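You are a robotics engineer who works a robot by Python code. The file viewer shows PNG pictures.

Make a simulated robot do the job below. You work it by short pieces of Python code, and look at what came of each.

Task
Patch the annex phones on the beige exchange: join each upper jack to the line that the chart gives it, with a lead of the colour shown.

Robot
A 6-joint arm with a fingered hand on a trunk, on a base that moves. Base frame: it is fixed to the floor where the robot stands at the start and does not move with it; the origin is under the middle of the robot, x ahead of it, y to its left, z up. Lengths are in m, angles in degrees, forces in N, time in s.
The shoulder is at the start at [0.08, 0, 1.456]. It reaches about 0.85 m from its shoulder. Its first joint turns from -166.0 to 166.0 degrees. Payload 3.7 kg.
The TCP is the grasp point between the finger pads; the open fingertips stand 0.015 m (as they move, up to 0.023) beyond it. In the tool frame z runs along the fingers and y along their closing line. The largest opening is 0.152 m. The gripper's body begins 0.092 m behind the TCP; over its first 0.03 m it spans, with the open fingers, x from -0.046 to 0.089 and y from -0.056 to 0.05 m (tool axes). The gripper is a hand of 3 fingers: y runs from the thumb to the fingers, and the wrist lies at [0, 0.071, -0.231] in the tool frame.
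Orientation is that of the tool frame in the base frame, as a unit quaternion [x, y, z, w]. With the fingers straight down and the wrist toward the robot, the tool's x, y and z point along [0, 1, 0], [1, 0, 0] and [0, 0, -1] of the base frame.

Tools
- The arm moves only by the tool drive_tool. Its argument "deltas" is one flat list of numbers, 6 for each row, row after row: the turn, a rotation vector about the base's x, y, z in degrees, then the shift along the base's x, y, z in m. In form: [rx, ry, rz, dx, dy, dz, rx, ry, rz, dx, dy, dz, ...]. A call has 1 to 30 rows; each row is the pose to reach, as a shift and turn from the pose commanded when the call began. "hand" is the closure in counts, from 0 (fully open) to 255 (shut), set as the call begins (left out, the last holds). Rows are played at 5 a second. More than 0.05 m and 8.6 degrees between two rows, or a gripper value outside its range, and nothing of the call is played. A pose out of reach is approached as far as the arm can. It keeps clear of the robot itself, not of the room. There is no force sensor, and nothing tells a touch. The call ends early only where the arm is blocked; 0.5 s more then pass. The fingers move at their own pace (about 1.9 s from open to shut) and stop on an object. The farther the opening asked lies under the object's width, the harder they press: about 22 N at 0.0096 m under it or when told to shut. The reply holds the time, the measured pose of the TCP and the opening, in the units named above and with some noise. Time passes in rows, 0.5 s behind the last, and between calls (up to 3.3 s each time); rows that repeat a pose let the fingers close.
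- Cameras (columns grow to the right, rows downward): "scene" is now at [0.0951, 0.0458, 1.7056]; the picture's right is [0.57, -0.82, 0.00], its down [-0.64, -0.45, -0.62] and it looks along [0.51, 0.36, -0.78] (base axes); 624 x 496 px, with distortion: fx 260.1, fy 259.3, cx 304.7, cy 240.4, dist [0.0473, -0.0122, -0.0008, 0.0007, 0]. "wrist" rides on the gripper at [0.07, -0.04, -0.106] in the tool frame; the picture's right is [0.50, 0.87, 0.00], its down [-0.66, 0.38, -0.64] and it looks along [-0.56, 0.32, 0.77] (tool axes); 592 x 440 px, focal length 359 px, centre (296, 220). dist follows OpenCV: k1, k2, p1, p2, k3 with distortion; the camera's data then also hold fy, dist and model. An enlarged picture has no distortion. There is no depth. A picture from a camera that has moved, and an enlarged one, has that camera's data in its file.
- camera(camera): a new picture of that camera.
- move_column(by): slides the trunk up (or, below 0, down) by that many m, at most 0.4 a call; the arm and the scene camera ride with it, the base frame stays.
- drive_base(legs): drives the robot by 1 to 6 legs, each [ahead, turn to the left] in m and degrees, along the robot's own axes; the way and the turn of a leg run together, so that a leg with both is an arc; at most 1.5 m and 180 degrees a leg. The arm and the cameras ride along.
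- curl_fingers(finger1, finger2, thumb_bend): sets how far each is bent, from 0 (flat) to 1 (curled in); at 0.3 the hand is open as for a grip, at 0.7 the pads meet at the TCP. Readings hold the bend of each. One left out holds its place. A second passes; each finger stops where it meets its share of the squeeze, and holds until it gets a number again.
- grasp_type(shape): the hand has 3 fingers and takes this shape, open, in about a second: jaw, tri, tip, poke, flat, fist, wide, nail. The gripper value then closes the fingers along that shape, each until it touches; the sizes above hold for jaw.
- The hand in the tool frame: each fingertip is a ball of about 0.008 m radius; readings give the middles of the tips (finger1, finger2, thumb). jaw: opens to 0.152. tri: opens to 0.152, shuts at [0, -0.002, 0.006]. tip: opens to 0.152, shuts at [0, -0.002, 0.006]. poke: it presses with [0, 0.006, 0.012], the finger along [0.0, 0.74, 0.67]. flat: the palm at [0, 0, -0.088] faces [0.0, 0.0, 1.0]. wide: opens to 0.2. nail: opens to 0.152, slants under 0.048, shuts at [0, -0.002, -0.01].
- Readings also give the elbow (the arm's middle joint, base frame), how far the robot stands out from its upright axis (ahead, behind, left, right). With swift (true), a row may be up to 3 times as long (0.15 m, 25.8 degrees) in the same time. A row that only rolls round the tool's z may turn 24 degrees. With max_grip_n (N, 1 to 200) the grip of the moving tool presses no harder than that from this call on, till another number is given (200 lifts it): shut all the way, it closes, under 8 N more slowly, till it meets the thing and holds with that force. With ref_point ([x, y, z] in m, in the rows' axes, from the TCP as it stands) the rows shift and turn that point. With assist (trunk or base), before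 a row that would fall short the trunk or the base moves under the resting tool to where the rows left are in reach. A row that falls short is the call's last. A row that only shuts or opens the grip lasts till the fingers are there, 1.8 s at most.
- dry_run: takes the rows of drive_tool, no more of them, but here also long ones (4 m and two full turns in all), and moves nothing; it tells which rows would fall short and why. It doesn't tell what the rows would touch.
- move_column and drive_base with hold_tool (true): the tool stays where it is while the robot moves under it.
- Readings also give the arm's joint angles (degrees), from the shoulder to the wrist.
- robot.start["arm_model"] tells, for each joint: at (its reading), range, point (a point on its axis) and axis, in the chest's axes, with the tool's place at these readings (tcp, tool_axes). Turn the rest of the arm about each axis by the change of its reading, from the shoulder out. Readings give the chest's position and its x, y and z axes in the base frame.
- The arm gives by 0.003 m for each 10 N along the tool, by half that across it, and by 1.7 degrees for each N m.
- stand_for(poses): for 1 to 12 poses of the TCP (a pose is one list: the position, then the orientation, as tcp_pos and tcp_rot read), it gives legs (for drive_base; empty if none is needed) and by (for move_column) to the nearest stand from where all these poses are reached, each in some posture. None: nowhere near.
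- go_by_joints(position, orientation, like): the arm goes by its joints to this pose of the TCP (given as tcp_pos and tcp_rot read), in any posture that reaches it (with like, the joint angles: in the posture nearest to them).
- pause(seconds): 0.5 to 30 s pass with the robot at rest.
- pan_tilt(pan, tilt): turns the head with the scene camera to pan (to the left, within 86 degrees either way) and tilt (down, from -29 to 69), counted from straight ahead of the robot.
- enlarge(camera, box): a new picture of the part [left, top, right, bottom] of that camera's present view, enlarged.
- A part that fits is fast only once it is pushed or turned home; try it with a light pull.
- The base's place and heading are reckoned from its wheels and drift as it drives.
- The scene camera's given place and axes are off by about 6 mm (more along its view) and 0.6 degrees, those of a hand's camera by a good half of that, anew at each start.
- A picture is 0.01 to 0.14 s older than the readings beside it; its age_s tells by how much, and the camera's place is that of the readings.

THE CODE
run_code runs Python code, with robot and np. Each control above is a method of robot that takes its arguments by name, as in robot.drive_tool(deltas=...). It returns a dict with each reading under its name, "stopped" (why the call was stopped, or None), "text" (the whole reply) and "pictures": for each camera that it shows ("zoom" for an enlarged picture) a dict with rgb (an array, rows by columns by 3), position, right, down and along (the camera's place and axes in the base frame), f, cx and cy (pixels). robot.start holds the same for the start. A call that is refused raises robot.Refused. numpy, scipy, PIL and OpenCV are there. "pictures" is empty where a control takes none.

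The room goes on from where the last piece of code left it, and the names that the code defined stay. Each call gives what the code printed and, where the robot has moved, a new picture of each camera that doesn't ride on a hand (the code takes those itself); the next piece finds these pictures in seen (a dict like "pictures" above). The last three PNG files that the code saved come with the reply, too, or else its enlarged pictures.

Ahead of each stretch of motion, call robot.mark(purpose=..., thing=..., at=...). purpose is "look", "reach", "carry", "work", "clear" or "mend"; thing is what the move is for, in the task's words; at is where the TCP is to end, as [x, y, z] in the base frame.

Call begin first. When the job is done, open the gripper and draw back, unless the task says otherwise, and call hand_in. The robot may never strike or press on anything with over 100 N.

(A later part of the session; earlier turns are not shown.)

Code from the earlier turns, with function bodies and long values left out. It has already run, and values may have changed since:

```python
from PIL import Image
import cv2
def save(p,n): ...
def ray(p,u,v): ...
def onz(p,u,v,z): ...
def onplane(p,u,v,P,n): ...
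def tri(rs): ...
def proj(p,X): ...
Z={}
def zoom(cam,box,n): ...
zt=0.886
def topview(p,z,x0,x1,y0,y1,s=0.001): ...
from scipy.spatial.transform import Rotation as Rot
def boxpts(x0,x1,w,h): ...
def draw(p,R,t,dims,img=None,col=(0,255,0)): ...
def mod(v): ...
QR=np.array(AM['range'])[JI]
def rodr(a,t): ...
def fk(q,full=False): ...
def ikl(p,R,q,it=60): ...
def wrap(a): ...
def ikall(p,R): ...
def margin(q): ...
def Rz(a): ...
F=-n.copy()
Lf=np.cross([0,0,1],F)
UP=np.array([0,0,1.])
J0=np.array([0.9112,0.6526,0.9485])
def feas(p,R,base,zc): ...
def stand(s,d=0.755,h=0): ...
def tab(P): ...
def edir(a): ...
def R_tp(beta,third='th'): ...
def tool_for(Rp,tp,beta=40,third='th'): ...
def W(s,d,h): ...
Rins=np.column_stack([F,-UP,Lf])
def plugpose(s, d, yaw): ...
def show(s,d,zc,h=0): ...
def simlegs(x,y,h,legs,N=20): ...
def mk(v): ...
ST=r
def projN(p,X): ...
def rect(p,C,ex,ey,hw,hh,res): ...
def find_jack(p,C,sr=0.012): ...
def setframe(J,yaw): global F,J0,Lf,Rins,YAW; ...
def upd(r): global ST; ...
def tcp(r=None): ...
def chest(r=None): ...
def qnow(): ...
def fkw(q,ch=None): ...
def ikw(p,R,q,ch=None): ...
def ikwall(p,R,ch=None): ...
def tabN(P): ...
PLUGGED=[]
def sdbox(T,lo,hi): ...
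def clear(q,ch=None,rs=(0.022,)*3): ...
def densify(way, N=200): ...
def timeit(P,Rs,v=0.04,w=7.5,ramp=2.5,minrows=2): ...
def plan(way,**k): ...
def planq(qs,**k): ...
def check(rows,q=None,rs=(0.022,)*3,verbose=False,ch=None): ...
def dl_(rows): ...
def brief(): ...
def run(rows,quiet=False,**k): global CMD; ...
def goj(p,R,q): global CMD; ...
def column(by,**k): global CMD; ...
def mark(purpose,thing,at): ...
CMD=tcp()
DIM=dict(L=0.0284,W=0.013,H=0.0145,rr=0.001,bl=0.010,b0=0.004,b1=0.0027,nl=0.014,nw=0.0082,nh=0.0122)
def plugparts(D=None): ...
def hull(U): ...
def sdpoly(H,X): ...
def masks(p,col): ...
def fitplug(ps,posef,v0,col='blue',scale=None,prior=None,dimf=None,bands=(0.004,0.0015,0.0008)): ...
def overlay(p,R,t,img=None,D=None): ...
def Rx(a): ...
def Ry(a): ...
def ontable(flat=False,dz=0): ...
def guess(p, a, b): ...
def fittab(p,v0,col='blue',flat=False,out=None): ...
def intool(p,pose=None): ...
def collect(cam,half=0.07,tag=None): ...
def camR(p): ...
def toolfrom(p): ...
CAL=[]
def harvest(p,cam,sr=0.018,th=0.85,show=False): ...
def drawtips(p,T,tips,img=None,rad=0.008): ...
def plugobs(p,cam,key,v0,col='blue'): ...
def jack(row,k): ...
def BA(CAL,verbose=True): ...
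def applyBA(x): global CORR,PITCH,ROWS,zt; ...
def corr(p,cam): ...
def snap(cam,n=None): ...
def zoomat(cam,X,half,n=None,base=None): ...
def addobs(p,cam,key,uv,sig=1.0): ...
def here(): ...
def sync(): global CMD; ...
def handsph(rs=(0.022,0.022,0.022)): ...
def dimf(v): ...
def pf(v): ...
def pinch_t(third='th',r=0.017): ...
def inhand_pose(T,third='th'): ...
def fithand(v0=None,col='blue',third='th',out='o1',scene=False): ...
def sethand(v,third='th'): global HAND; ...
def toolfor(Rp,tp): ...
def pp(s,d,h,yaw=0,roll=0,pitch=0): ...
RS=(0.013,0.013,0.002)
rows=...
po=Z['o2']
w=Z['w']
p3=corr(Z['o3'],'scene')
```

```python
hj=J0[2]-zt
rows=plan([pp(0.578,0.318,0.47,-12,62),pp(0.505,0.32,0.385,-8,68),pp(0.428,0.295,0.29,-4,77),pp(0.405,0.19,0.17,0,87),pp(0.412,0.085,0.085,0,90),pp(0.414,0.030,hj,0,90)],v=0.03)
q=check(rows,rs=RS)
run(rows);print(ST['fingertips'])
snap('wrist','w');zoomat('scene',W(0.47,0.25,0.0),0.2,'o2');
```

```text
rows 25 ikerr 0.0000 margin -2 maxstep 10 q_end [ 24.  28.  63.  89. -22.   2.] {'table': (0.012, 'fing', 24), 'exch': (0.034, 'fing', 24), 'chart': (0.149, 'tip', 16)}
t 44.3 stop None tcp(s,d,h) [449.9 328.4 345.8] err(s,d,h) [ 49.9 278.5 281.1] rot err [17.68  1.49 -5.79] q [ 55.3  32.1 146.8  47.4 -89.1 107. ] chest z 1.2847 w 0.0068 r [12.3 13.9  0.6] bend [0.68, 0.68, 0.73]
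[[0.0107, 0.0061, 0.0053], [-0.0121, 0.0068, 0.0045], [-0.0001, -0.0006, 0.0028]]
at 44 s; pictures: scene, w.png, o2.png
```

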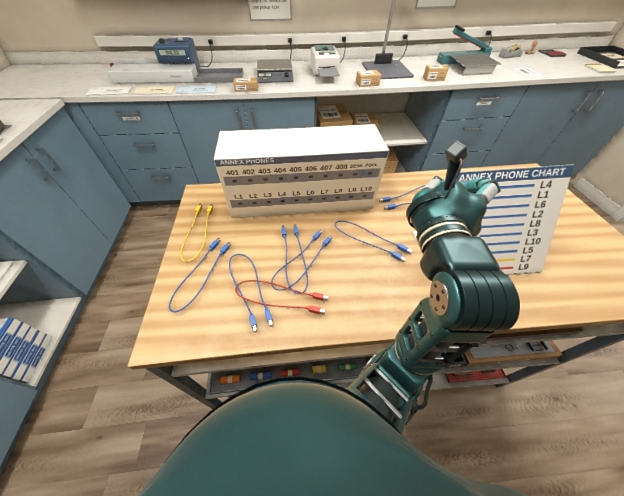

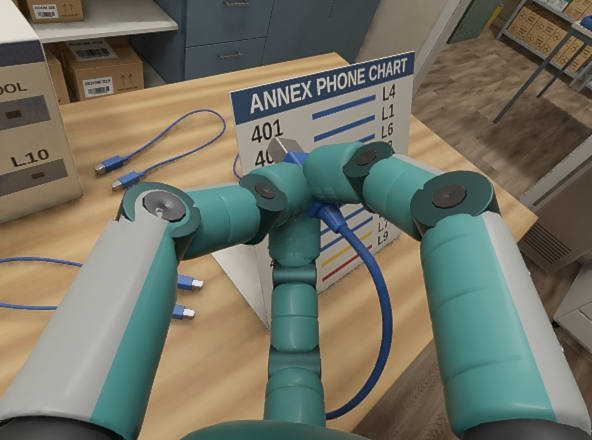

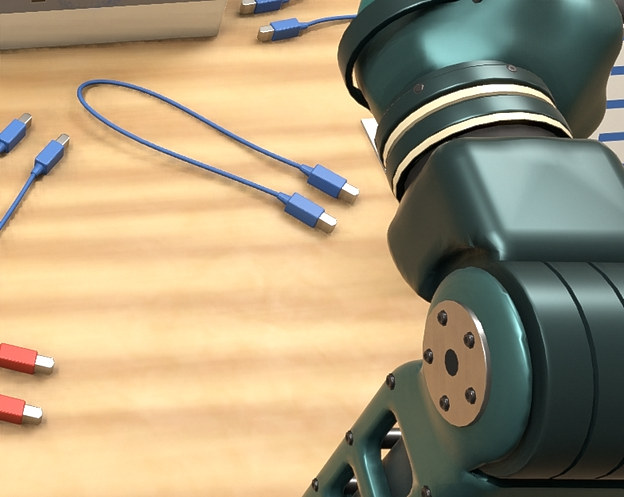

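```python
print(ST['text'][-400:]); print([k for k in ST])
sync()
_check=check
def check(rows,q=None,rs=(0.022,)*3,verbose=False,ch=None):
    global OKAY
    q=qnow() if q is None else q;best={};mm=1e9;mj=0;me=0;prev=None;mi=None
    for i,(p,R) in enumerate(rows):
        q0=q.copy()
        if prev is not None:
            for t in (1/3,2/3): q,e=ikw(prev[0]+(p-prev[0])*t,Rot.from_rotvec(Rot.from_matrix(R@prev[1].T).as_rotvec()*t).as_matrix()@prev[1],q,ch)
        q,e=ikw(p,R,q,ch);prev=(p,R);me=max(me,e);mj=max(mj,np.abs(q-q0).max())
        if margin(q)<mm: mm=margin(q);mi=(i,int(np.argmin(np.minimum(q-QR[:,0],QR[:,1]-q))))
        for k,v in clear(q,ch,rs).items():
            if k not in best or v[0]<best[k][0]: best[k]=(v[0],v[1],i)
        if verbose: print(i,(tabN(p)*1000).round(0),q.round(0),round(e,4))
    OKAY=me<1e-3 and mm>0 and mj<30
    print('OK' if OKAY else 'BAD','rows',len(rows),'ikerr %.4f margin %.0f'%(me,mm),mi,'maxstep %.0f'%mj,'q_end',q.round(0),best)
    return q
def run(rows,quiet=False,**k):
    global CMD
    while rows:
        part,rows=rows[:30],rows[30:]
        r=upd(robot.drive_tool(deltas=dl_(part),**k));k.pop('hand',None)
        if r['stopped'] or np.linalg.norm(tcp()[0]-part[-1][0])>0.015:
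            print('SHORT',r['stopped'],r['text'][-300:]);CMD=here();brief();raise RuntimeError('short')
        CMD=part[-1]
    if not quiet: brief()
    return r
def go(way,rs=None,v=0.03,w=7.5,ramp=2.5,**k):
    rows=plan(way,v=v,w=w,ramp=ramp);check(rows,rs=rs or RS)
    assert OKAY
    return run(rows,**k)
go([pp(0.425,0.26,0.28,-4,77),pp(0.405,0.175,0.17,0,87),pp(0.412,0.085,0.085,0,90),pp(0.414,0.030,hj,0,90)])
snap('wrist','w');zoomat('scene',W(0.47,0.25,0.0),0.2,'o2');
```

```text
nd (1 is at the shoulder); short by 0.018 m and 1.0 degrees)
joints allow a turn about the tool's z of: [0.0, -30.0]
trunk travel left (down, up): [-0.645, 0.195]
robot x, y, heading: [0.1567, 0.4151, 9.9]
stands out: [0.448, 0.268, 0.304, 0.353]
chest position: [0.1577, 0.4143, 1.2847]
chest axes: [[0.9841, 0.1776, 0.0], [-0.1776, 0.9841, 0.0003], [0.0, -0.0003, 1.0]]
head pan, tilt: [-8.0, 50.1]
['stopped', 'text', 'time_s', 'tcp_pos', 'tcp_rot', 'gripper_width', 'shape', 'bend', 'fingertips', 'joint angles', 'elbow', 'out of reach, approached as far as the arm can', "joints allow a turn about the tool's z of", 'trunk travel left (down, up)', 'robot x, y, heading', 'stands out', 'chest position', 'chest axes', 'head pan, tilt', 'pictures']
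sync [ 48.1 278.4 281.1] [17.75  1.56 -5.8 ]
BAD rows 17 ikerr 0.0000 margin -0 (0, 2) maxstep 10 q_end [ 24.  28.  63.  89. -22.   1.] {'table': (0.012, 'fing', 16), 'exch': (0.034, 'fing', 16), 'chart': (0.149, 'tip', 7)}
Traceback (most recent call last):
  File "code40", line 33, in <module>
    go([pp(0.425,0.26,0.28,-4,77),pp(0.405,0.175,0.17,0,87),pp(0.412,0.085,0.085,0,90),pp(0.414,0.030,hj,0,90)])
    ~~^^^^^^^^^^^^^^^^^^^^^^^^^^^^^^^^^^^^^^^^^^^^^^^^^^^^^^^^^^^^^^^^^^^^^^^^^^^^^^^^^^^^^^^^^^^^^^^^^^^^^^^^^^
  File "code40", line 31, in go
    assert OKAY
           ^^^^
AssertionError
at 45 s; pictures: none, as the robot has not moved
```

```python
go([pp(0.44,0.265,0.305,-4,76),pp(0.407,0.18,0.185,0,86),pp(0.412,0.085,0.088,0,90),pp(0.414,0.030,hj,0,90)])
snap('wrist','w');zoomat('scene',W(0.47,0.25,0.0),0.2,'o2');
```

```text
OK rows 17 ikerr 0.0000 margin 0 (0, 2) maxstep 10 q_end [ 24.  28.  63.  89. -22.   1.] {'table': (0.012, 'fing', 16), 'exch': (0.034, 'fing', 16), 'chart': (0.146, 'tip', 6)}
t 48.6 stop None tcp(s,d,h) [402.6  50.   64. ] err(s,d,h) [ 2.6  0.1 -0.7] rot err [-0.08  0.02 -0.19] q [ 24.3  28.   61.9  89.8 -22.2   0.1] chest z 1.2847 w 0.0069 r [12.3 13.9  0.6] bend [0.69, 0.68, 0.72]
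at 49 s; pictures: scene, w.png, o2.png
```

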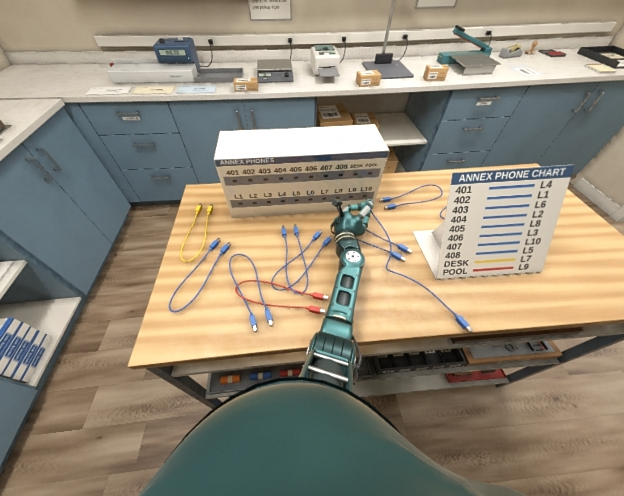

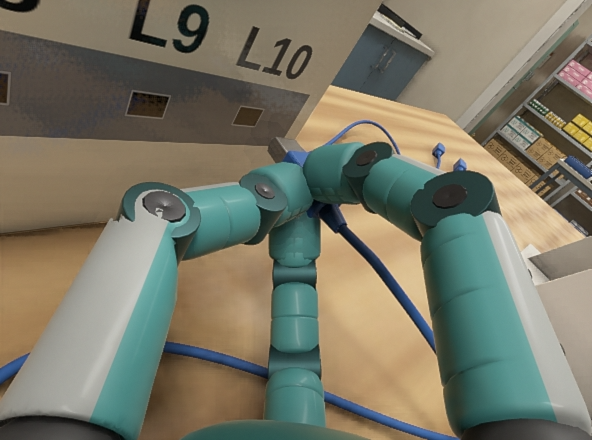

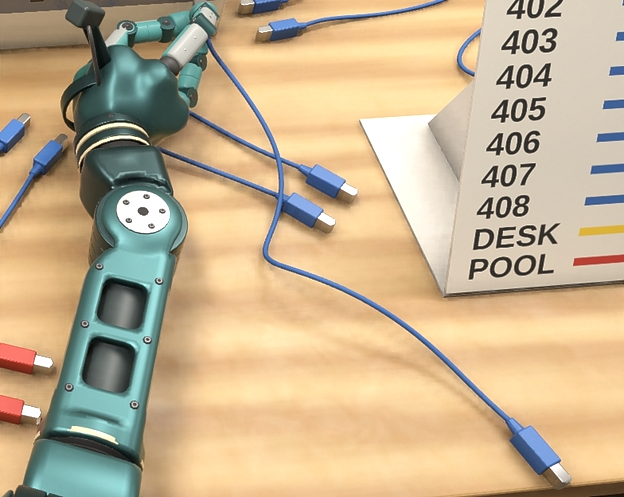

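```python
sync()
pj=zoomat('wrist',jack(0,10)+Lf*0.02,0.045,'j1');harvest(pj,'wrist',0.008,0.8,show=True)
harvest(zoomat('wrist',jack(0,9),0.04),'wrist',0.008,0.8,show=True)
psn=zoomat('scene',jack(0,10)-F*0.01,0.03,'j2');harvest(psn,'scene',0.008,0.8,show=True)
vh,ph=fithand()
f=inhand_pose(CMD);Image.fromarray(overlay(psn,*f(vh))).save('j2.png')
R_,t_=f(vh);print('nose tip',(tabN(t_+R_[:,0]*DIM['nl'])*1000).round(1),'jack',(tabN(jack(0,10))*1000).round(1),Rot.from_matrix(Rins.T@R_).as_rotvec(degrees=True))
```

```text
sync [ 1.8 -0.4 -2.5] [-0.11  0.15 -0.23]
(0, 9) [-2.2  0.  -1.9] 0.85
(0, 10) [-2.  -0.  -1.7] 0.89
(0, 9) [-2.2  0.  -2. ] 0.85
(0, 10) [-2.  -0.  -1.7] 0.89
(0, 7) [ 0.1 -0.   0.1] 0.95
(0, 8) [ 0.  -0.   0.1] 0.94
(0, 9) [0.  0.  0.1] 0.9
(0, 10) [ 0.  -0.   0.1] 0.91
(1, 7) [ 0. -0. -0.] 0.95
(1, 8) [-0.  0. -0.] 0.93
(1, 9) [0.1 0.  0. ] 0.93
(1, 10) [0.1 0.  0. ] 0.93
in hand: shift mm [ 0.7  0.1 -0.7] pitch,yaw,roll [ 3.9 -1.6 -0.7] rms 0.158
nose tip [419.   15.8  63.2] jack [413.6  -0.   64.8] [-0.8544  4.1147 -1.4151]
at 49 s; pictures: j1.png, o1.png, j2.png
```

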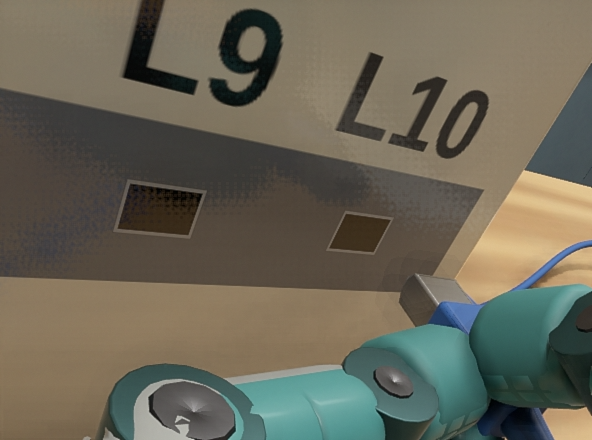

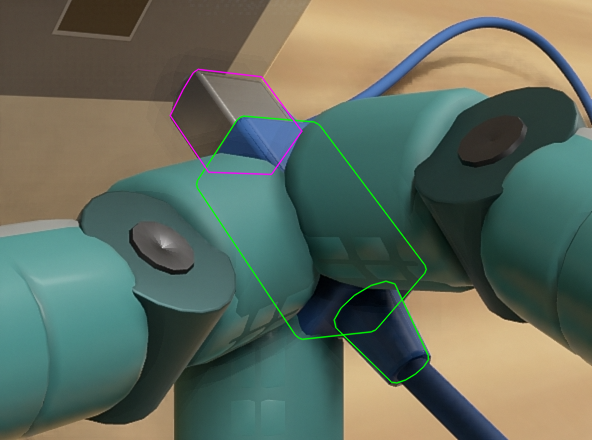

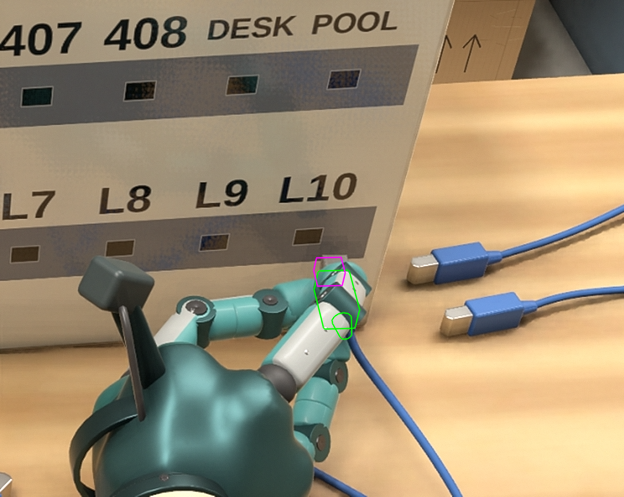

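```python
xb2=BA(CAL)
def crop(p,X,half,n,sc=4,img=None):
    u_=projN(p,X);im=p['rgb'] if img is None else img
    q=dict(p);q['f']=p['f']*sc;x0,y0=u_[0]-half,u_[1]-half*0.75
    M=np.array([[sc,0,-x0*sc],[0,sc,-y0*sc]]);q['rgb']=cv2.warpAffine(im,M,(int(2*half*sc),int(1.5*half*sc)),flags=cv2.INTER_CUBIC)
    q['cx']=(p['cx']-x0)*sc;q['cy']=(p['cy']-y0)*sc;q.pop('raw',None)
    if n: save(q,n+'.png')
    return q
pc=crop(psn,t_+R_[:,0]*0.015,60,'o2',5)
pn=zoomat('wrist',t_+R_[:,0]*0.006,0.012,'o1');print(pn['f'])
```

```text
wrist [ 1.0675  1.4761 -0.8441] [ 0.1047 -0.0162  0.0146] 
scene [1.2435 0.0399 1.9546] [ 0.3574 -0.2918 -0.5854] 
exch [0.8989 0.6619 0.9637 8.3795 0.0459 0.09   0.9   ] 
sd [0.0006 0.0006 0.0007 0.1799 0.1161 0.1565 0.0021 0.0019 0.0015 0.1244
 0.1301 0.146  0.0016 0.0008 0.0005 0.1899 0.0001 0.0002 0.0011]
rms 0.4150244131321046 [('scene', 'tip', np.float64(2.0)), ('wrist', 'tip', np.float64(1.4)), ('wrist', ('J', 1, 6), np.float64(1.2)), ('wrist', 'tip', np.float64(1.2)), ('scene', 'tip', np.float64(1.2)), ('wrist', ('J', 0, 1), np.float64(1.2))]
2503.2
at 49 s; pictures: o2.png, o1.png
```

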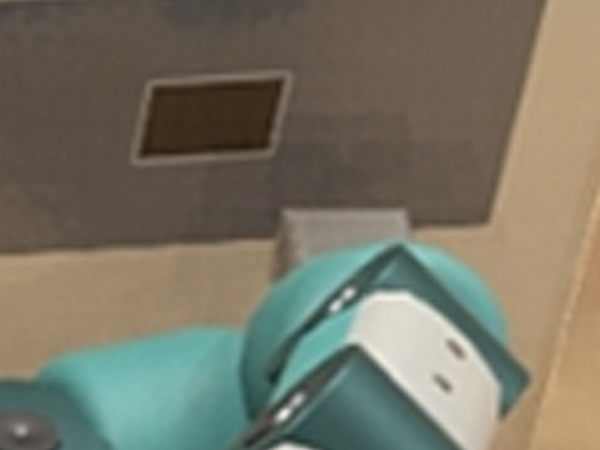

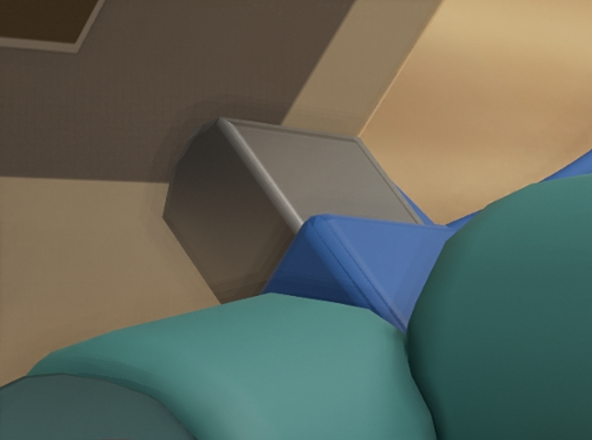

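```python
src=r'''
_pp=plugparts
def plugparts(D=None):
    D=D or DIM;b,bo,_,cab=_pp0(D)
    return b,bo,np.r_[boxpts(0,D['nl']-D['c'],D['nw'],D['nh']),boxpts(D['nl']-0.0001,D['nl'],D['nt'],D['nh'])],cab
def noseedges(p,R,t,col,D=None,sr=0.0007,fg=None):
    parts=plugparts(D);U=projN(p,t+parts[2]@R.T);idx=cv2.convexHull(U.astype('f4'),returnPoints=False).ravel()
    ppm=p['f']/((t-p['position'])@p['along']);Hb=hull(projN(p,t+parts[0]@R.T));ctr=U.mean(0)
    if fg is None: fg=masks(p,col)[1]
    fgd=cv2.dilate(fg.astype('u1'),np.ones((3,3),'u1'),iterations=max(1,int(0.0004*ppm)))
    im=cv2.GaussianBlur(np.log(p['rgb'].astype('f4')+25),(0,0),max(0.7,0.00007*ppm));out=[];H,Wd=fg.shape
    for i,j in zip(idx,np.roll(idx,-1)):
        L=np.linalg.norm(U[j]-U[i])
        if L<0.0012*ppm: continue
        e=(U[j]-U[i])/L;nn=np.array([e[1],-e[0]]);nn*=np.sign(nn@(U[i]-ctr))
        for a in np.arange(0.0006*ppm,L-0.0005*ppm,0.0007*ppm):
            x=U[i]+e*a
            if not(5<x[0]<Wd-5 and 5<x[1]<H-5) or fgd[int(x[1]),int(x[0])] or sdpoly(Hb,x[None])[0]<0.0006*ppm: continue
            ss=np.linspace(-sr,sr,29)*ppm;X=(x+ss[:,None,None]*nn+np.linspace(-0.0003,0.0003,5)[None,:,None]*ppm*e).astype('f4')
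            pr=cv2.remap(im,X[...,0],X[...,1],cv2.INTER_LINEAR).mean(1);g=np.linalg.norm(pr[2:]-pr[:-2],axis=1)*np.exp(-0.5*(ss[1:-1]/(sr*ppm*0.9))**2);k=g.argmax()
            if g[k]>0.035 and 0<k<len(g)-1: out.append((i,j,a/L,x+nn*ss[k+1],nn,ppm,min(1,g[k]/0.15)))
    return out
def edgeres(p,E,R,t,D=None):
    if not E: return np.zeros(0)
    N=plugparts(D)[2];X=np.array([N[i]*(1-a)+N[j]*a for i,j,a,*_ in E]);U=projN(p,t+X@R.T)
    return np.array([(u_-e[3])@e[4]/e[5]*e[6] for u_,e in zip(U,E)])
def fitfull(ps,f,v0,col,scale,prior,pe=None,dimf=None,wE=1/0.00012,first=True):
    v=np.array(v0,float);pe=pe or ps
    if first: v,e=fitplug(ps,f,v,col,scale,prior=prior,dimf=dimf,bands=(0.003,0.0012))
    fgs=[masks(p,col)[1] for p in pe]
    for sr in (0.0008,0.0004):
        Es=[noseedges(p,*f(v),col,dimf(v) if dimf else None,sr*(1 if p['cam']=='wrist' else 2),fg) for p,fg in zip(pe,fgs)]
        def pr(v_):
            R,t=f(v_);D=dimf(v_) if dimf else None
            return np.concatenate([prior(v_)]+[np.tile(edgeres(p,E,R,t,D)*wE*(0.4 if p['cam']=='wrist' else 0.25),6) for p,E in zip(pe,Es)])
        v,e=fitplug(ps,f,v,col,scale,prior=pr,dimf=dimf,bands=(0.0008,))
    return v,e,Es
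def drawE(img,E):
    for e in E: cv2.circle(img,tuple((e[3]*16).astype(int).tolist()),20,(255,255,0),-1,cv2.LINE_AA,4)
    return img
'''
_pp0=plugparts
DIM.update(c=0.0022,nt=0.0036)
exec(src);open('lib4.py','w').write(src)
applyBA(xb2);hj=J0[2]-zt
keys=['L','W','H','nl','c','nw','nh','nt','bl','b0','b1'];d0=np.array([DIM[k] for k in keys])
def dimf(v): return dict(DIM,**dict(zip(keys,v[3:])))
def pf(v): R=Rz(v[2]);return R,np.array([v[0],v[1],zt+v[5]/2])+R[:,0]*v[3]/2
for nm,a,b,col in [('w4',(555,235),(100,200),'blue'),('w3',(375,45),(80,245),'red')]:
    p=corr(Z[nm],'wrist');g=guess(p,a,b)
    v,e,Es=fitfull([p],pf,np.r_[g,d0],col,[1e-3,1e-3,2]+[1e-3]*11,lambda v:(v[3:]-d0)*1000*np.array([.5]*8+[5]*3),dimf=dimf);print((v[3:]*1000).round(2),e)
    Image.fromarray(drawE(overlay(p,*pf(v),D=dimf(v)),Es[0])).save('o_'+nm+'.png')
p=corr(ph,'wrist');f=inhand_pose(CMD)
v,e,Es=fitfull([p],f,vh,'blue',[1e-3]*3+[2]*3,lambda v:np.array([v[1]/0.0005,v[4]/4,v[5]/4])*2);print(v,e)
Image.fromarray(drawE(overlay(p,*f(v)),Es[0])).save('o1.png')
```

```text
[26.84 12.55 15.03 13.56  1.7   7.53 11.86  2.93 11.66  4.34  2.63] 0.20342216532402901
[27.78 12.72 14.55 13.08  2.16  8.   11.02  2.85 10.46  4.61  2.79] 0.18262242431868353
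[ 0.0014  0.     -0.0011  6.1275 -0.0209 -1.7059] 0.17264006861134495
at 49 s; pictures: o_w4.png, o_w3.png, o1.png
```

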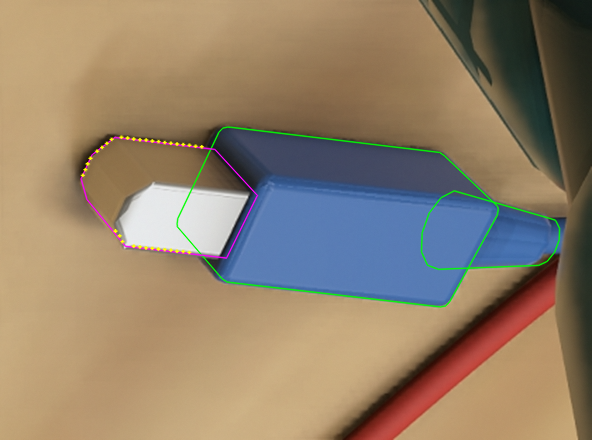

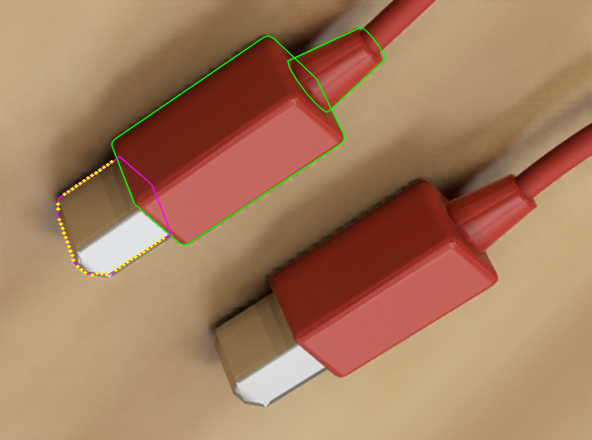

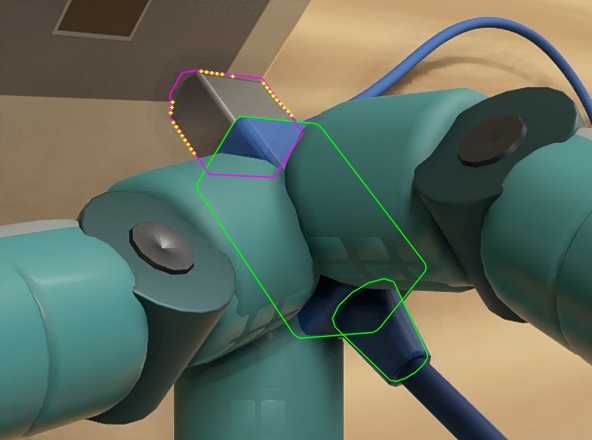

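```python
def plugparts(D=None):
    D=D or DIM;b,bo,_,cab=_pp0(D)
    return b,bo,np.r_[boxpts(0,D['nl']-D['c'],D['nw'],D['nh']),boxpts(D['nl']-0.0001,D['nl'],D['nt'],D['nh']-2*D['cw'])],cab
DIM.update(nl=0.0133,c=0.002,nt=0.003,nw=0.0078,nh=0.0115,bl=0.011,cw=0.001)
pn=corr(pn,'wrist');psn=corr(psn,'scene');pc=crop(psn,t_+R_[:,0]*0.015,60,None,5)
pri=lambda v:np.array([v[1]/0.0005,v[4]/4,v[5]/4])*2
v,e,Es=fitfull([p],f,vh,'blue',[1e-3]*3+[2]*3,pri,pe=[pn,pc]);print(v,e)
R_,t_=f(v);print('nose tip',(tabN(t_+R_[:,0]*DIM['nl'])*1000).round(1),'jack',(tabN(jack(0,10))*1000).round(1),Rot.from_matrix(Rins.T@R_).as_rotvec(degrees=True))
Image.fromarray(drawE(overlay(pn,*f(v)),Es[0])).save('o1.png');Image.fromarray(drawE(overlay(pc,*f(v)),Es[1])).save('o2.png');Image.fromarray(overlay(p,*f(v))).save('o3.png')
for pp_ in (corr(pj,'wrist'),psn):
    X,sc=find_jack(pp_,jack(0,10),0.006);print((tabN(X)*1000).round(1),sc)
```

```text
[ 0.0019  0.0006 -0.0019  5.2655 -0.4832 -1.9028] 0.19364816902704746
nose tip [421.1  15.8  63.1] jack [412.8  -0.   63.7] [-2.0169  5.6128 -0.2255]
[413.    0.   63.7] 0.8837243914604187
[412.8   0.   63.9] 0.9108963012695312
at 49 s; pictures: o1.png, o2.png, o3.png
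```

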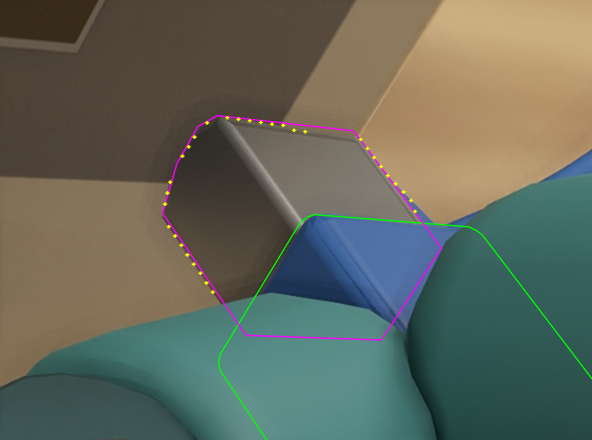

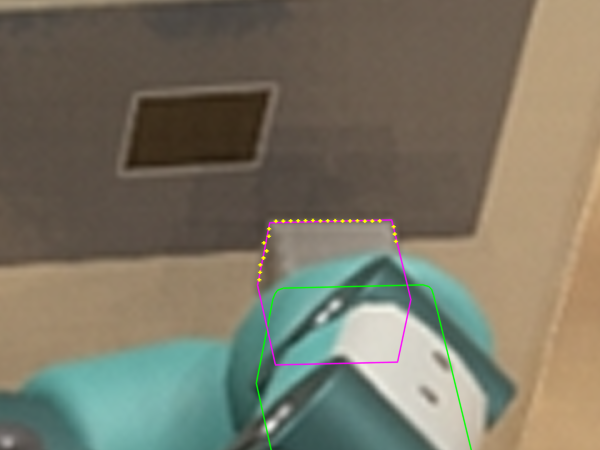

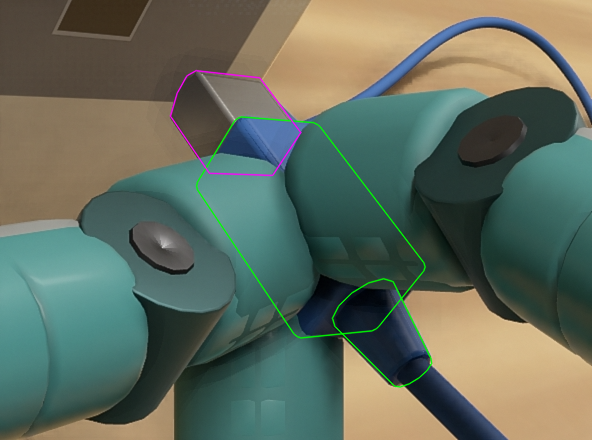

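```python
def measure(j,v0,col='blue',third='th',show=True,Rt=None,usescene=True):
    T=here();f=inhand_pose(T,third);R_,t_=f(v0);Rt=Rins if Rt is None else Rt
    pw=zoomat('wrist',t_-R_[:,0]*0.010,0.026);pn=zoomat('wrist',t_+R_[:,0]*0.012,0.014)
    psn=zoomat('scene',jack(*j)-F*0.01,0.03)
    pj=zoomat('wrist',jack(*j)+Lf*0.02,0.045)
    # local offsets of the grid as each camera sees it
    off={}
    for nm,p_ in (('wrist',pj),('scene',psn)):
        L=[]
        for r_ in (0,1):
            for k in range(max(1,j[1]-2),min(10,j[1]+1)+1):
                if (r_,k) in PLUGGED or (jack(r_,k)-p_['position'])@p_['along']<0.03: continue
                X,sc=find_jack(p_,jack(r_,k),0.004)
                if sc>0.8: L.append(X-jack(r_,k))
        off[nm]=np.median(L,0) if L else None
    pe=[pn]
    if usescene and off['scene'] is not None:
        ps_=dict(psn);ps_['position']=psn['position']-off['scene']+(off['wrist'] if off['wrist'] is not None else 0)
        pc=crop(ps_,t_+R_[:,0]*0.012,50,None,4);pe.append(pc)
    else: pc=crop(psn,t_+R_[:,0]*0.012,50,None,4)
    v,e,Es=fitfull([pw],f,v0,col,[1e-3]*3+[2]*3,lambda v:np.array([(v[1]-0.0004)/0.0005,v[4]/4,v[5]/4])*2,pe=pe)
    R_,t_=f(v);Jw=jack(*j)+(off['wrist'] if off['wrist'] is not None else 0)
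    tip=t_+R_[:,0]*DIM['nl']
    print('inhand',(v[:3]*1000).round(1),v[3:].round(1),'rms %.2f'%e,'nE',[len(E) for E in Es],'off',{k:None if o is None else (np.array([-o@Lf,o[2]])*1000).round(1).tolist() for k,o in off.items()})
    print('tip-jack (right,gap,up)',((tabN(tip)-tabN(Jw))*1000).round(1),'rot(roll,pitch,yaw)',Rot.from_matrix(Rt.T@R_).as_rotvec(degrees=True).round(1))
    if show:
        a=drawE(overlay(pn,R_,t_),Es[0]);b=overlay(pc,R_,t_)
        if len(Es)>1: b=drawE(b,Es[1])
        c=cv2.resize(overlay(pw,R_,t_),(400,297));a=cv2.resize(a,(400,297))
        Image.fromarray(np.hstack([a,c,b[:297]])).save('m.png')
    return v,Jw,T
def toplug(v,Jw,gap,third='th',Rt=None,dx=0,dz=0):
    sethand(v,third);Rt=Rins if Rt is None else Rt
    return toolfor(Rt,Jw-F*(DIM['nl']+gap)-Lf*dx+UP*dz)
mark('work','plug into L10',toplug(v,jack(0,10),-0.0133)[0])
vh=v;go([toplug(vh,jack(0,10),0.003)],v=0.008,w=3)
sync();vh,Jw,T=measure((0,10),vh)
```

```text
OK rows 4 ikerr 0.0000 margin 58 (3, 2) maxstep 3 q_end [ 26.  30.  60.  90. -30.   2.] {'table': (0.011, 'fing', 0), 'exch': (0.024, 'tip', 3), 'chart': (0.193, 'wrist', 3)}
t 49.9 stop None tcp(s,d,h) [396.8  40.5  66.6] err(s,d,h) [-0.1  1.4  1.9] rot err [-0.07 -0.08  0.26] q [ 26.3  29.8  59.9  90.1 -30.    1.7] chest z 1.2847 w 0.0071 r [12.3 13.9  0.6] bend [0.69, 0.68, 0.73]
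sync [-1.   0.4  1.4] [-0.03 -0.04  0.32]
inhand [ 1.1 -0.3 -0.8] [ 5.4 -0.1  0.2] rms 0.26 nE [26, 19] off {'wrist': [-0.9, 1.3], 'scene': [-0.0, 0.1]}
tip-jack (right,gap,up) [-1.3  4.1  0.7] rot(roll,pitch,yaw) [ 2.1 -0.2  0.3]
at 50 s; pictures: scene, m.png
```

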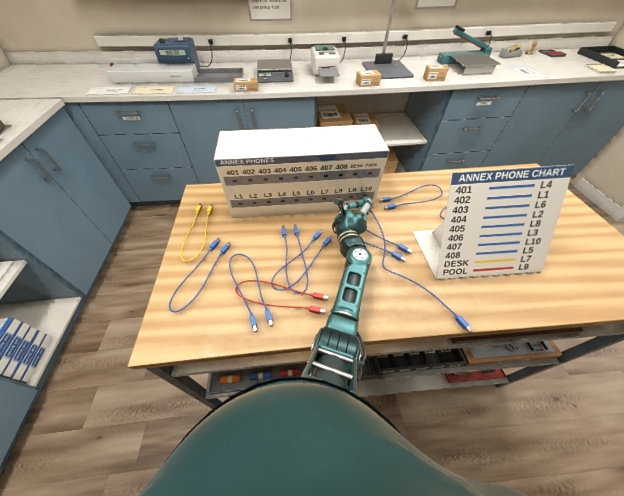

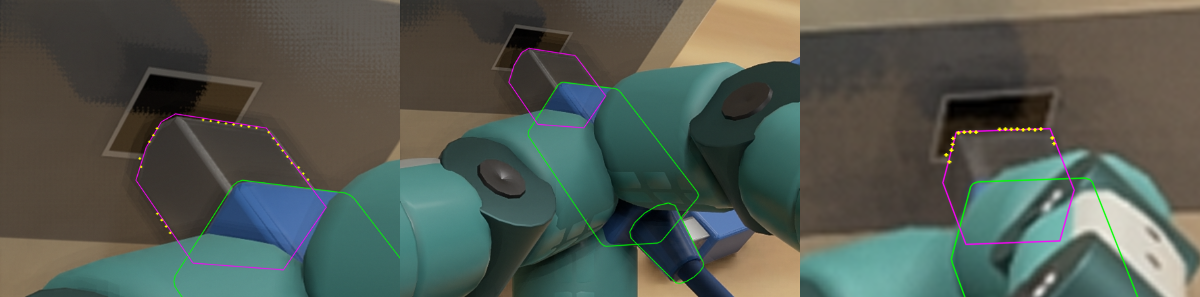

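```python
Rt=Rins@Rx(1.0)
go([toplug(vh,Jw,0.0015,Rt=Rt,dx=-0.0002),toplug(vh,Jw,-0.005,Rt=Rt,dx=-0.0002)],v=0.004,w=2,ramp=1)
def depthcheck(j,v,third='th',col='blue',n='m'):
    T=here();f=inhand_pose(T,third);R_,t_=f(v)
    pn=zoomat('wrist',t_+R_[:,0]*0.002,0.017);pj=zoomat('wrist',jack(*j)+Lf*0.02,0.045);L=[]
    for r_ in (0,1):
        for k in range(max(1,j[1]-2),j[1]):
            if (r_,k) in PLUGGED or (jack(r_,k)-pj['position'])@pj['along']<0.03: continue
            X,sc=find_jack(pj,jack(r_,k),0.008)
            if sc>0.8: L.append(X-jack(r_,k))
    o=np.median(L,0) if L else np.zeros(3)
    im=overlay(pn,R_,t_);J=jack(*j)+o
    cv2.polylines(im,[(projN(pn,np.array([J+a*0.0066*Lf+b*0.0048*UP for a,b in ((1,1),(1,-1),(-1,-1),(-1,1))]))*16).astype(np.int32)],True,(255,255,0),1,cv2.LINE_AA,4)
    ps=crop(zoomat('scene',jack(*j)-F*0.01,0.03),jack(*j)-F*0.008,55,None,4)
    Image.fromarray(np.hstack([cv2.resize(im,(444,330)),ps['rgb'][:330]])).save(n+'.png')
    print('grid off',(np.array([-o@Lf,o[2]])*1000).round(1),len(L),'body front vs jack (right,gap,up)',((tabN(t_)-tabN(J))*1000).round(1),'pose err',((tabN(T[0])-tabN(CMD[0]))*1000).round(1),np.degrees(Rot.from_matrix(T[1]@CMD[1].T).as_rotvec()).round(2))
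depthcheck((0,10),vh)
```

```text
OK rows 4 ikerr 0.0000 margin 54 (3, 2) maxstep 2 q_end [ 26.  32.  56.  94. -29.  -4.] {'table': (0.012, 'fing', 1), 'exch': (0.015, 'tip', 3), 'chart': (0.193, 'wrist', 0)}
t 51.2 stop None tcp(s,d,h) [397.9  31.3  64.2] err(s,d,h) [ 0.9  1.  -0.7] rot err [ 0.2  -0.07 -0.05] q [ 25.9  32.1  55.2  94.8 -29.6  -4.5] chest z 1.2848 w 0.0078 r [12.3 13.9  0.6] bend [0.69, 0.68, 0.73]
grid off [0. 0.] 0 body front vs jack (right,gap,up) [-0.5  8.8  2.5] pose err [0.6 0.5 1.3] [ 0.26 -0.   -0.02]
at 51 s; pictures: scene, m.png
```

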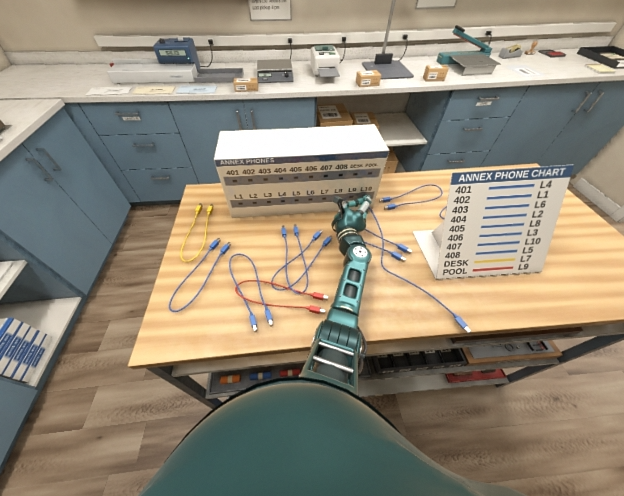

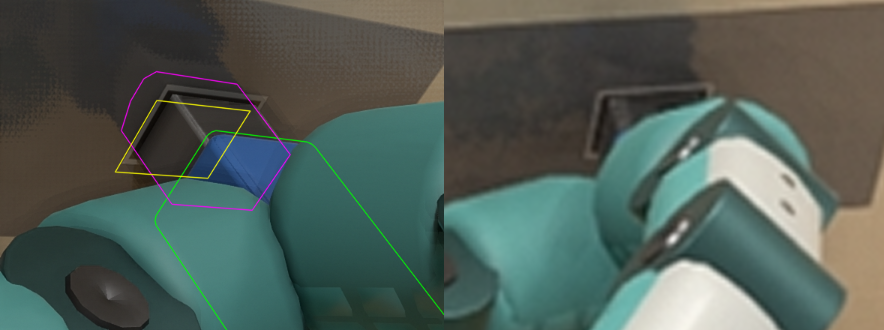

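```python
go([toplug(vh,Jw,-0.0133-0.0015,Rt=Rt,dx=-0.0002)],v=0.004,w=2,ramp=1)
depthcheck((0,10),vh);print(ST['fingertips'])
```

```text
OK rows 4 ikerr 0.0000 margin 49 (3, 2) maxstep 1 q_end [ 25.  34.  51.  98. -29.  -9.] {'table': (0.012, 'fing', 0), 'exch': (0.005, 'tip', 3), 'chart': (0.193, 'wrist', 0)}
t 52.6 stop None tcp(s,d,h) [397.4  25.3  66.6] err(s,d,h) [0.4 4.7 1.7] rot err [ 0.16  0.11 -0.29] q [ 25.3  33.6  52.3  97.2 -29.   -7.3] chest z 1.2853 w 0.0082 r [12.3 13.1  2.1] bend [0.69, 0.68, 0.74]
grid off [-0.4 -0.1] 1 body front vs jack (right,gap,up) [-2.4  4.   1.9] pose err [-1.8  5.5  0.7] [ 0.19  0.13 -0.24]
[[0.0107, 0.0061, 0.0037], [-0.0114, 0.0065, 0.0048], [0.0005, -0.002, 0.0022]]
at 53 s; pictures: scene, m.png
```

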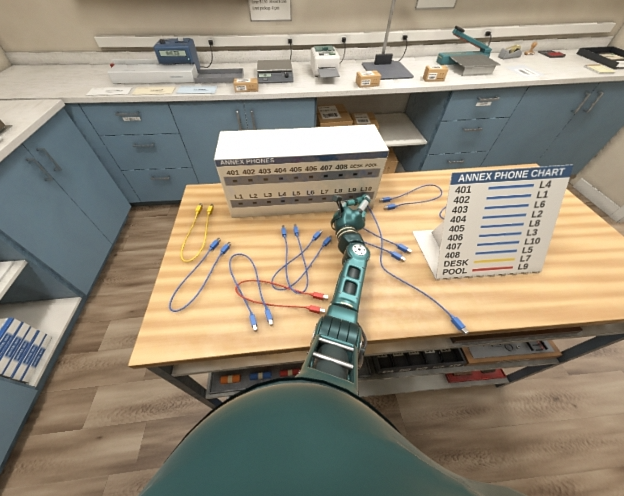

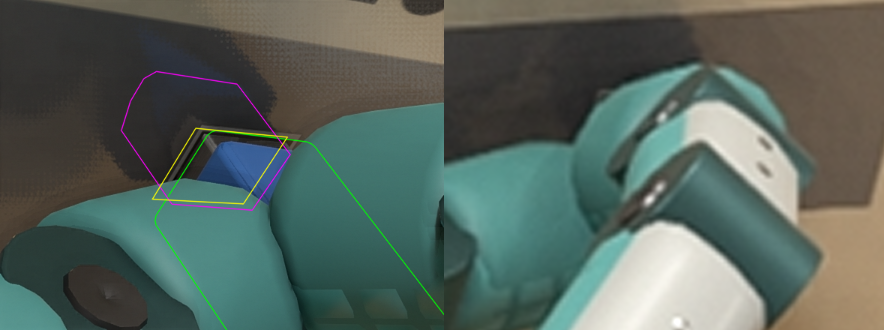

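```python
T=here();R_,t_=inhand_pose(T)(vh)
pn=zoomat('wrist',t_+R_[:,0]*0.002,0.012,'o1');pw=zoomat('wrist',t_-R_[:,0]*0.01,0.026)
Image.fromarray(overlay(pw,R_,t_)).save('o2.png');print(ST['text'])
```

```text
time_s: 52.6
tcp_pos: [0.9318, 0.2651, 0.9666]
tcp_rot: [0.692, -0.167, 0.685, 0.157]
gripper_width: 0.0082
shape: jaw
bend: [0.69, 0.68, 0.74]
fingertips: [[0.0107, 0.0061, 0.0037], [-0.0114, 0.0065, 0.0048], [0.0005, -0.002, 0.0022]]
joint angles: [25.3, 33.6, 0.0, 52.3, 97.2, -29.0, -7.3]
elbow: [0.4449, 0.3747, 1.0216]
joints allow a turn about the tool's z of: [40.0, -170.0]
trunk travel left (down, up): [-0.645, 0.195]
robot x, y, heading: [0.1566, 0.4151, 9.9]
stands out: [0.75, 0.268, 0.304, 0.307]
chest position: [0.1536, 0.414, 1.2853]
chest axes: [[0.9841, 0.1774, 0.0019], [-0.1774, 0.9841, -0.0003], [-0.0019, 0.0, 1.0]]
head pan, tilt: [-8.0, 50.1]
at 53 s; pictures: o1.png, o2.png
```

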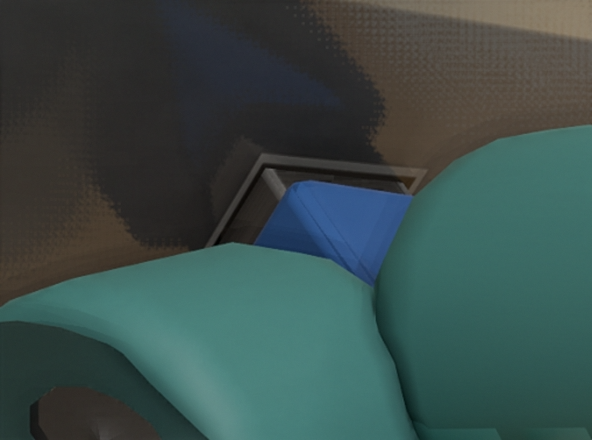

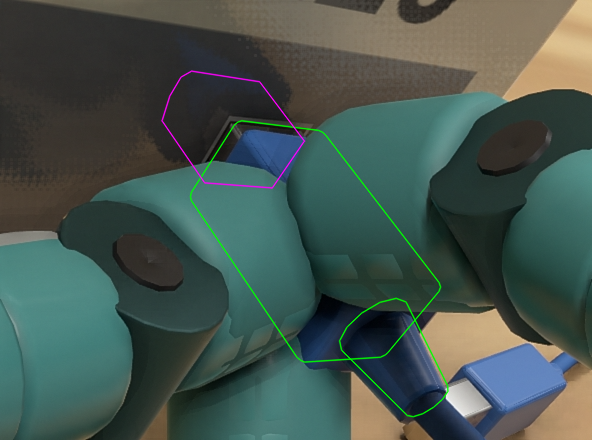

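```python
go([toplug(vh,Jw,-0.0133-0.0055,Rt=Rt,dx=-0.0002)],v=0.003,w=2,ramp=1)
T=here();R_,t_=inhand_pose(T)(vh);print(((tabN(T[0])-tabN(CMD[0]))*1000).round(1),ST['chest position'],ST['fingertips'])
pn=zoomat('wrist',t_+R_[:,0]*0.002,0.012,'o1');pw=zoomat('wrist',t_-R_[:,0]*0.01,0.026)
Image.fromarray(overlay(pw,R_,t_)).save('o2.png')
```

```text
OK rows 3 ikerr 0.0000 margin 45 (2, 2) maxstep 4 q_end [ 25.  36.  47. 101. -29. -12.] {'table': (0.012, 'fing', 0), 'exch': (0.001, 'tip', 2), 'chart': (0.194, 'wrist', 0)}
t 54.0 stop None tcp(s,d,h) [396.8  21.7  67. ] err(s,d,h) [-0.2  5.1  2.1] rot err [ 0.4   0.05 -0.21] q [ 25.2  34.6  50.5  98.6 -29.   -8.8] chest z 1.2853 w 0.0086 r [12.3 13.1  2.1] bend [0.69, 0.68, 0.74]
[0.9 4.4 0.8] [0.1535, 0.4139, 1.2853] [[0.0107, 0.0061, 0.0037], [-0.0114, 0.0065, 0.0048], [0.0005, -0.002, 0.0022]]
at 54 s; pictures: scene, o1.png, o2.png
```

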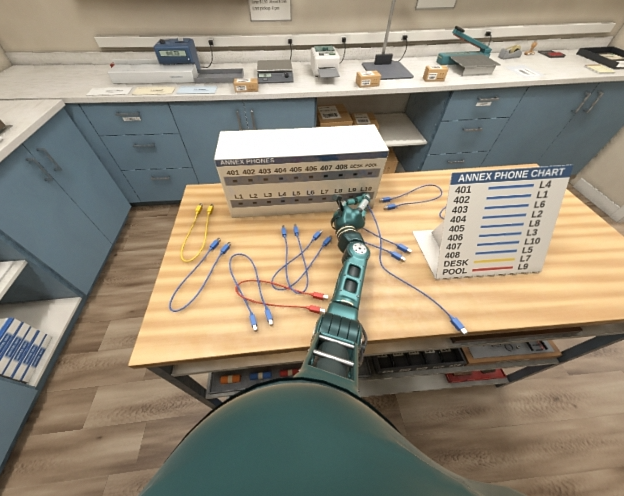

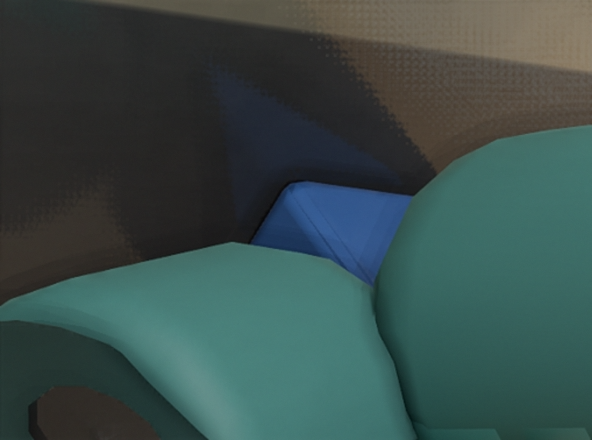

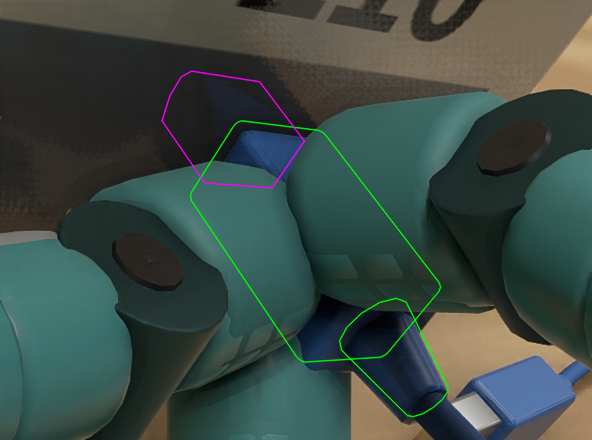

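```python
go([toplug(vh,Jw,-0.0133-0.008,Rt=Rt,dx=-0.0002)],v=0.003,w=2,ramp=1)
T=here();R_,t_=inhand_pose(T)(vh);print(((tabN(T[0])-tabN(CMD[0]))*1000).round(1),ST['chest position'],ST['fingertips'])
pn2=zoomat('wrist',t_+R_[:,0]*0.002,0.012,'o1');print(pn['cx'],pn['cy'],pn2['cx'],pn2['cy'])
```

```text
OK rows 2 ikerr 0.0000 margin 44 (1, 2) maxstep 4 q_end [ 25.  37.  46. 103. -29. -14.] {'table': (0.012, 'fing', 0), 'exch': (-0.001, 'tip', 1), 'chart': (0.194, 'wrist', 0)}
t 54.9 stop None tcp(s,d,h) [397.   21.3  66.9] err(s,d,h) [0.1 7.3 2. ] rot err [ 0.3  -0.01 -0.31] q [ 25.1  34.9  49.7  99.6 -28.8  -9.9] chest z 1.2848 w 0.0081 r [12.3 13.1  0.8] bend [0.69, 0.68, 0.73]
[1.1 6.6 0.7] [0.1531, 0.4143, 1.2848] [[0.0107, 0.0061, 0.0037], [-0.0114, 0.0065, 0.0048], [-0.0006, -0.0006, 0.0033]]
330.9 649.5 330.9 649.5
at 55 s; pictures: scene, o1.png
```

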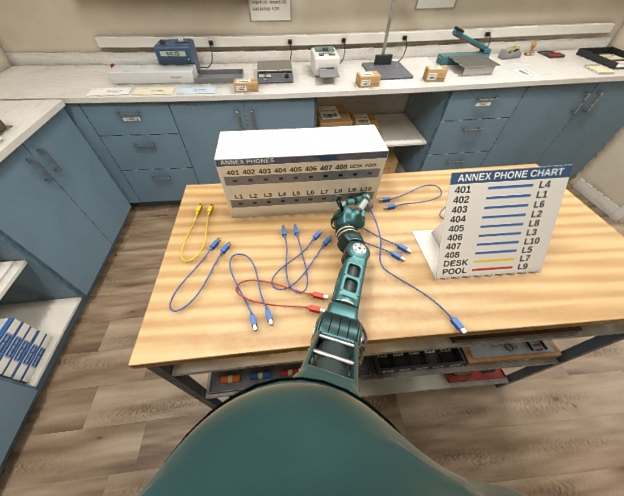

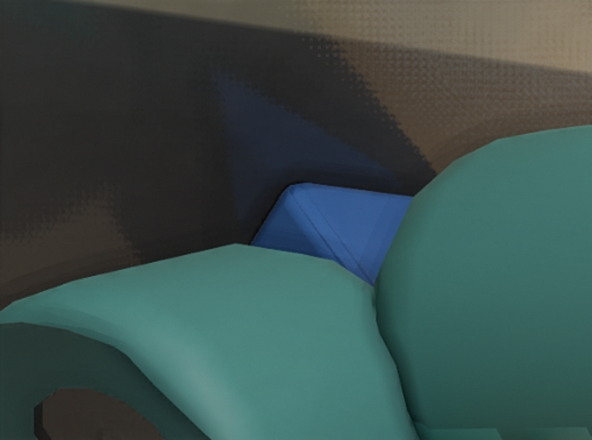

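```python
go([toplug(vh,Jw,-0.0133+0.003,Rt=Rt,dx=-0.0002)],v=0.005,w=2,ramp=1)
T=here();R_,t_=inhand_pose(T)(vh);print(((tabN(T[0])-tabN(CMD[0]))*1000).round(1),ST['chest position'],ST['fingertips'])
pn2=zoomat('wrist',t_+R_[:,0]*0.002,0.012,'o1')
```

```text
OK rows 4 ikerr 0.0000 margin 45 (0, 2) maxstep 3 q_end [ 25.  34.  51.  98. -29.  -8.] {'table': (0.012, 'fing', 0), 'exch': (0.001, 'tip', 0), 'chart': (0.193, 'wrist', 2)}
t 56.2 stop None tcp(s,d,h) [398.5  23.2  65.6] err(s,d,h) [ 1.5 -1.8  0.7] rot err [0.18 0.18 0.2 ] q [ 25.6  33.5  53.1  96.  -29.6  -5.9] chest z 1.2852 w 0.0073 r [12.3 13.1  1.7] bend [0.69, 0.68, 0.72]
[ 1.  -2.3  0.4] [0.1586, 0.4142, 1.2852] [[0.0107, 0.0061, 0.0037], [-0.0114, 0.0065, 0.0048], [-0.0003, -0.0017, 0.0022]]
at 56 s; pictures: scene, o1.png
```

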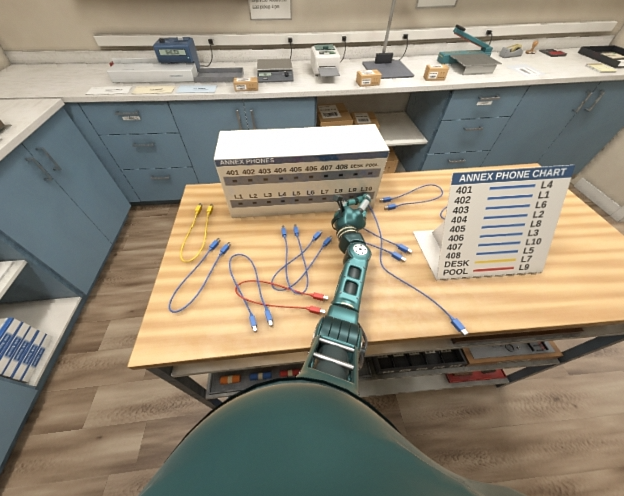

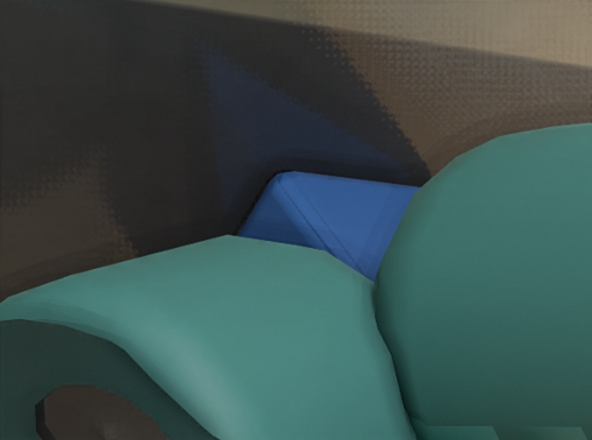

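```python
mark('clear','plug in L10',CMD[0]-F*0.07+Lf*0.05+UP*0.03)
run([(CMD[0]+F*0.002,CMD[1])],hand=214,quiet=True)
run([CMD],quiet=True) if ST['gripper_width']<0.02 else None
print(ST['gripper_width'],ST['time_s'])
PLUGGED.append((0,10))
go([(CMD[0]-F*0.022+Lf*0.018+UP*0.003,CMD[1]),(CMD[0]-F*0.07+Lf*0.05+UP*0.035,CMD[1])],rs=(0.021,)*3,v=0.03)
snap('wrist','w');zoomat('scene',W(0.42,0.22,0.0),0.2,'o2')
for th in ('f1','f2','th'):
    print(th,'pick',[q.round(0) for q in ikwall(*tool_for(*plugpose(0.2,0.369,-110),40,th))],'U10',[q.round(0) for q in ikwall(*tool_for(Rins,jack(1,10),40,th))])
```

```text
0.0253 57.6
OK rows 6 ikerr 0.0000 margin 53 (0, 2) maxstep 11 q_end [ 23.  17.  88.  62. -30.  32.] {'table': (0.009, 'fing', 0), 'exch': (0.001, 'tip', 0), 'chart': (0.197, 'wrist', 0), 'plugs': (0.002, 'tip', 0)}
t 59.3 stop None tcp(s,d,h) [346.7  93.2 101.4] err(s,d,h) [-0.3  0.2  1.5] rot err [0.14 0.03 0.04] q [ 22.8  16.6  88.6  62.2 -30.3  32.4] chest z 1.2847 w 0.0247 r [21.  20.6 20.9] bend [0.63, 0.64, 0.64]
f1 pick [array([ -16.,   13.,  116.,  -43., -108.,  152.]), array([-16.,  13., 116., 137., 108., -28.])] U10 [array([ 12.,  45.,  63., -44., -72.,  16.]), array([  12.,   45.,   63.,  136.,   72., -164.])]
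f2 pick [array([  -6.,   28.,   90.,  -12., -161.,   65.]), array([  -6.,   28.,   90.,  168.,  161., -115.])] U10 [array([  12.,   48.,   31., -134.,  -68.,  -20.]), array([ 12.,  48.,  31.,  46.,  68., 159.])]
th pick [array([ -18.,   23.,   81., -102., -129., -109.]), array([-18.,  23.,  81.,  78., 129.,  71.])] U10 [array([ 23.,  34.,  71.,  56., -25.,  37.]), array([  23.,   34.,   71., -124.,   25., -143.])]
at 59 s; pictures: scene, w.png, o2.png
```

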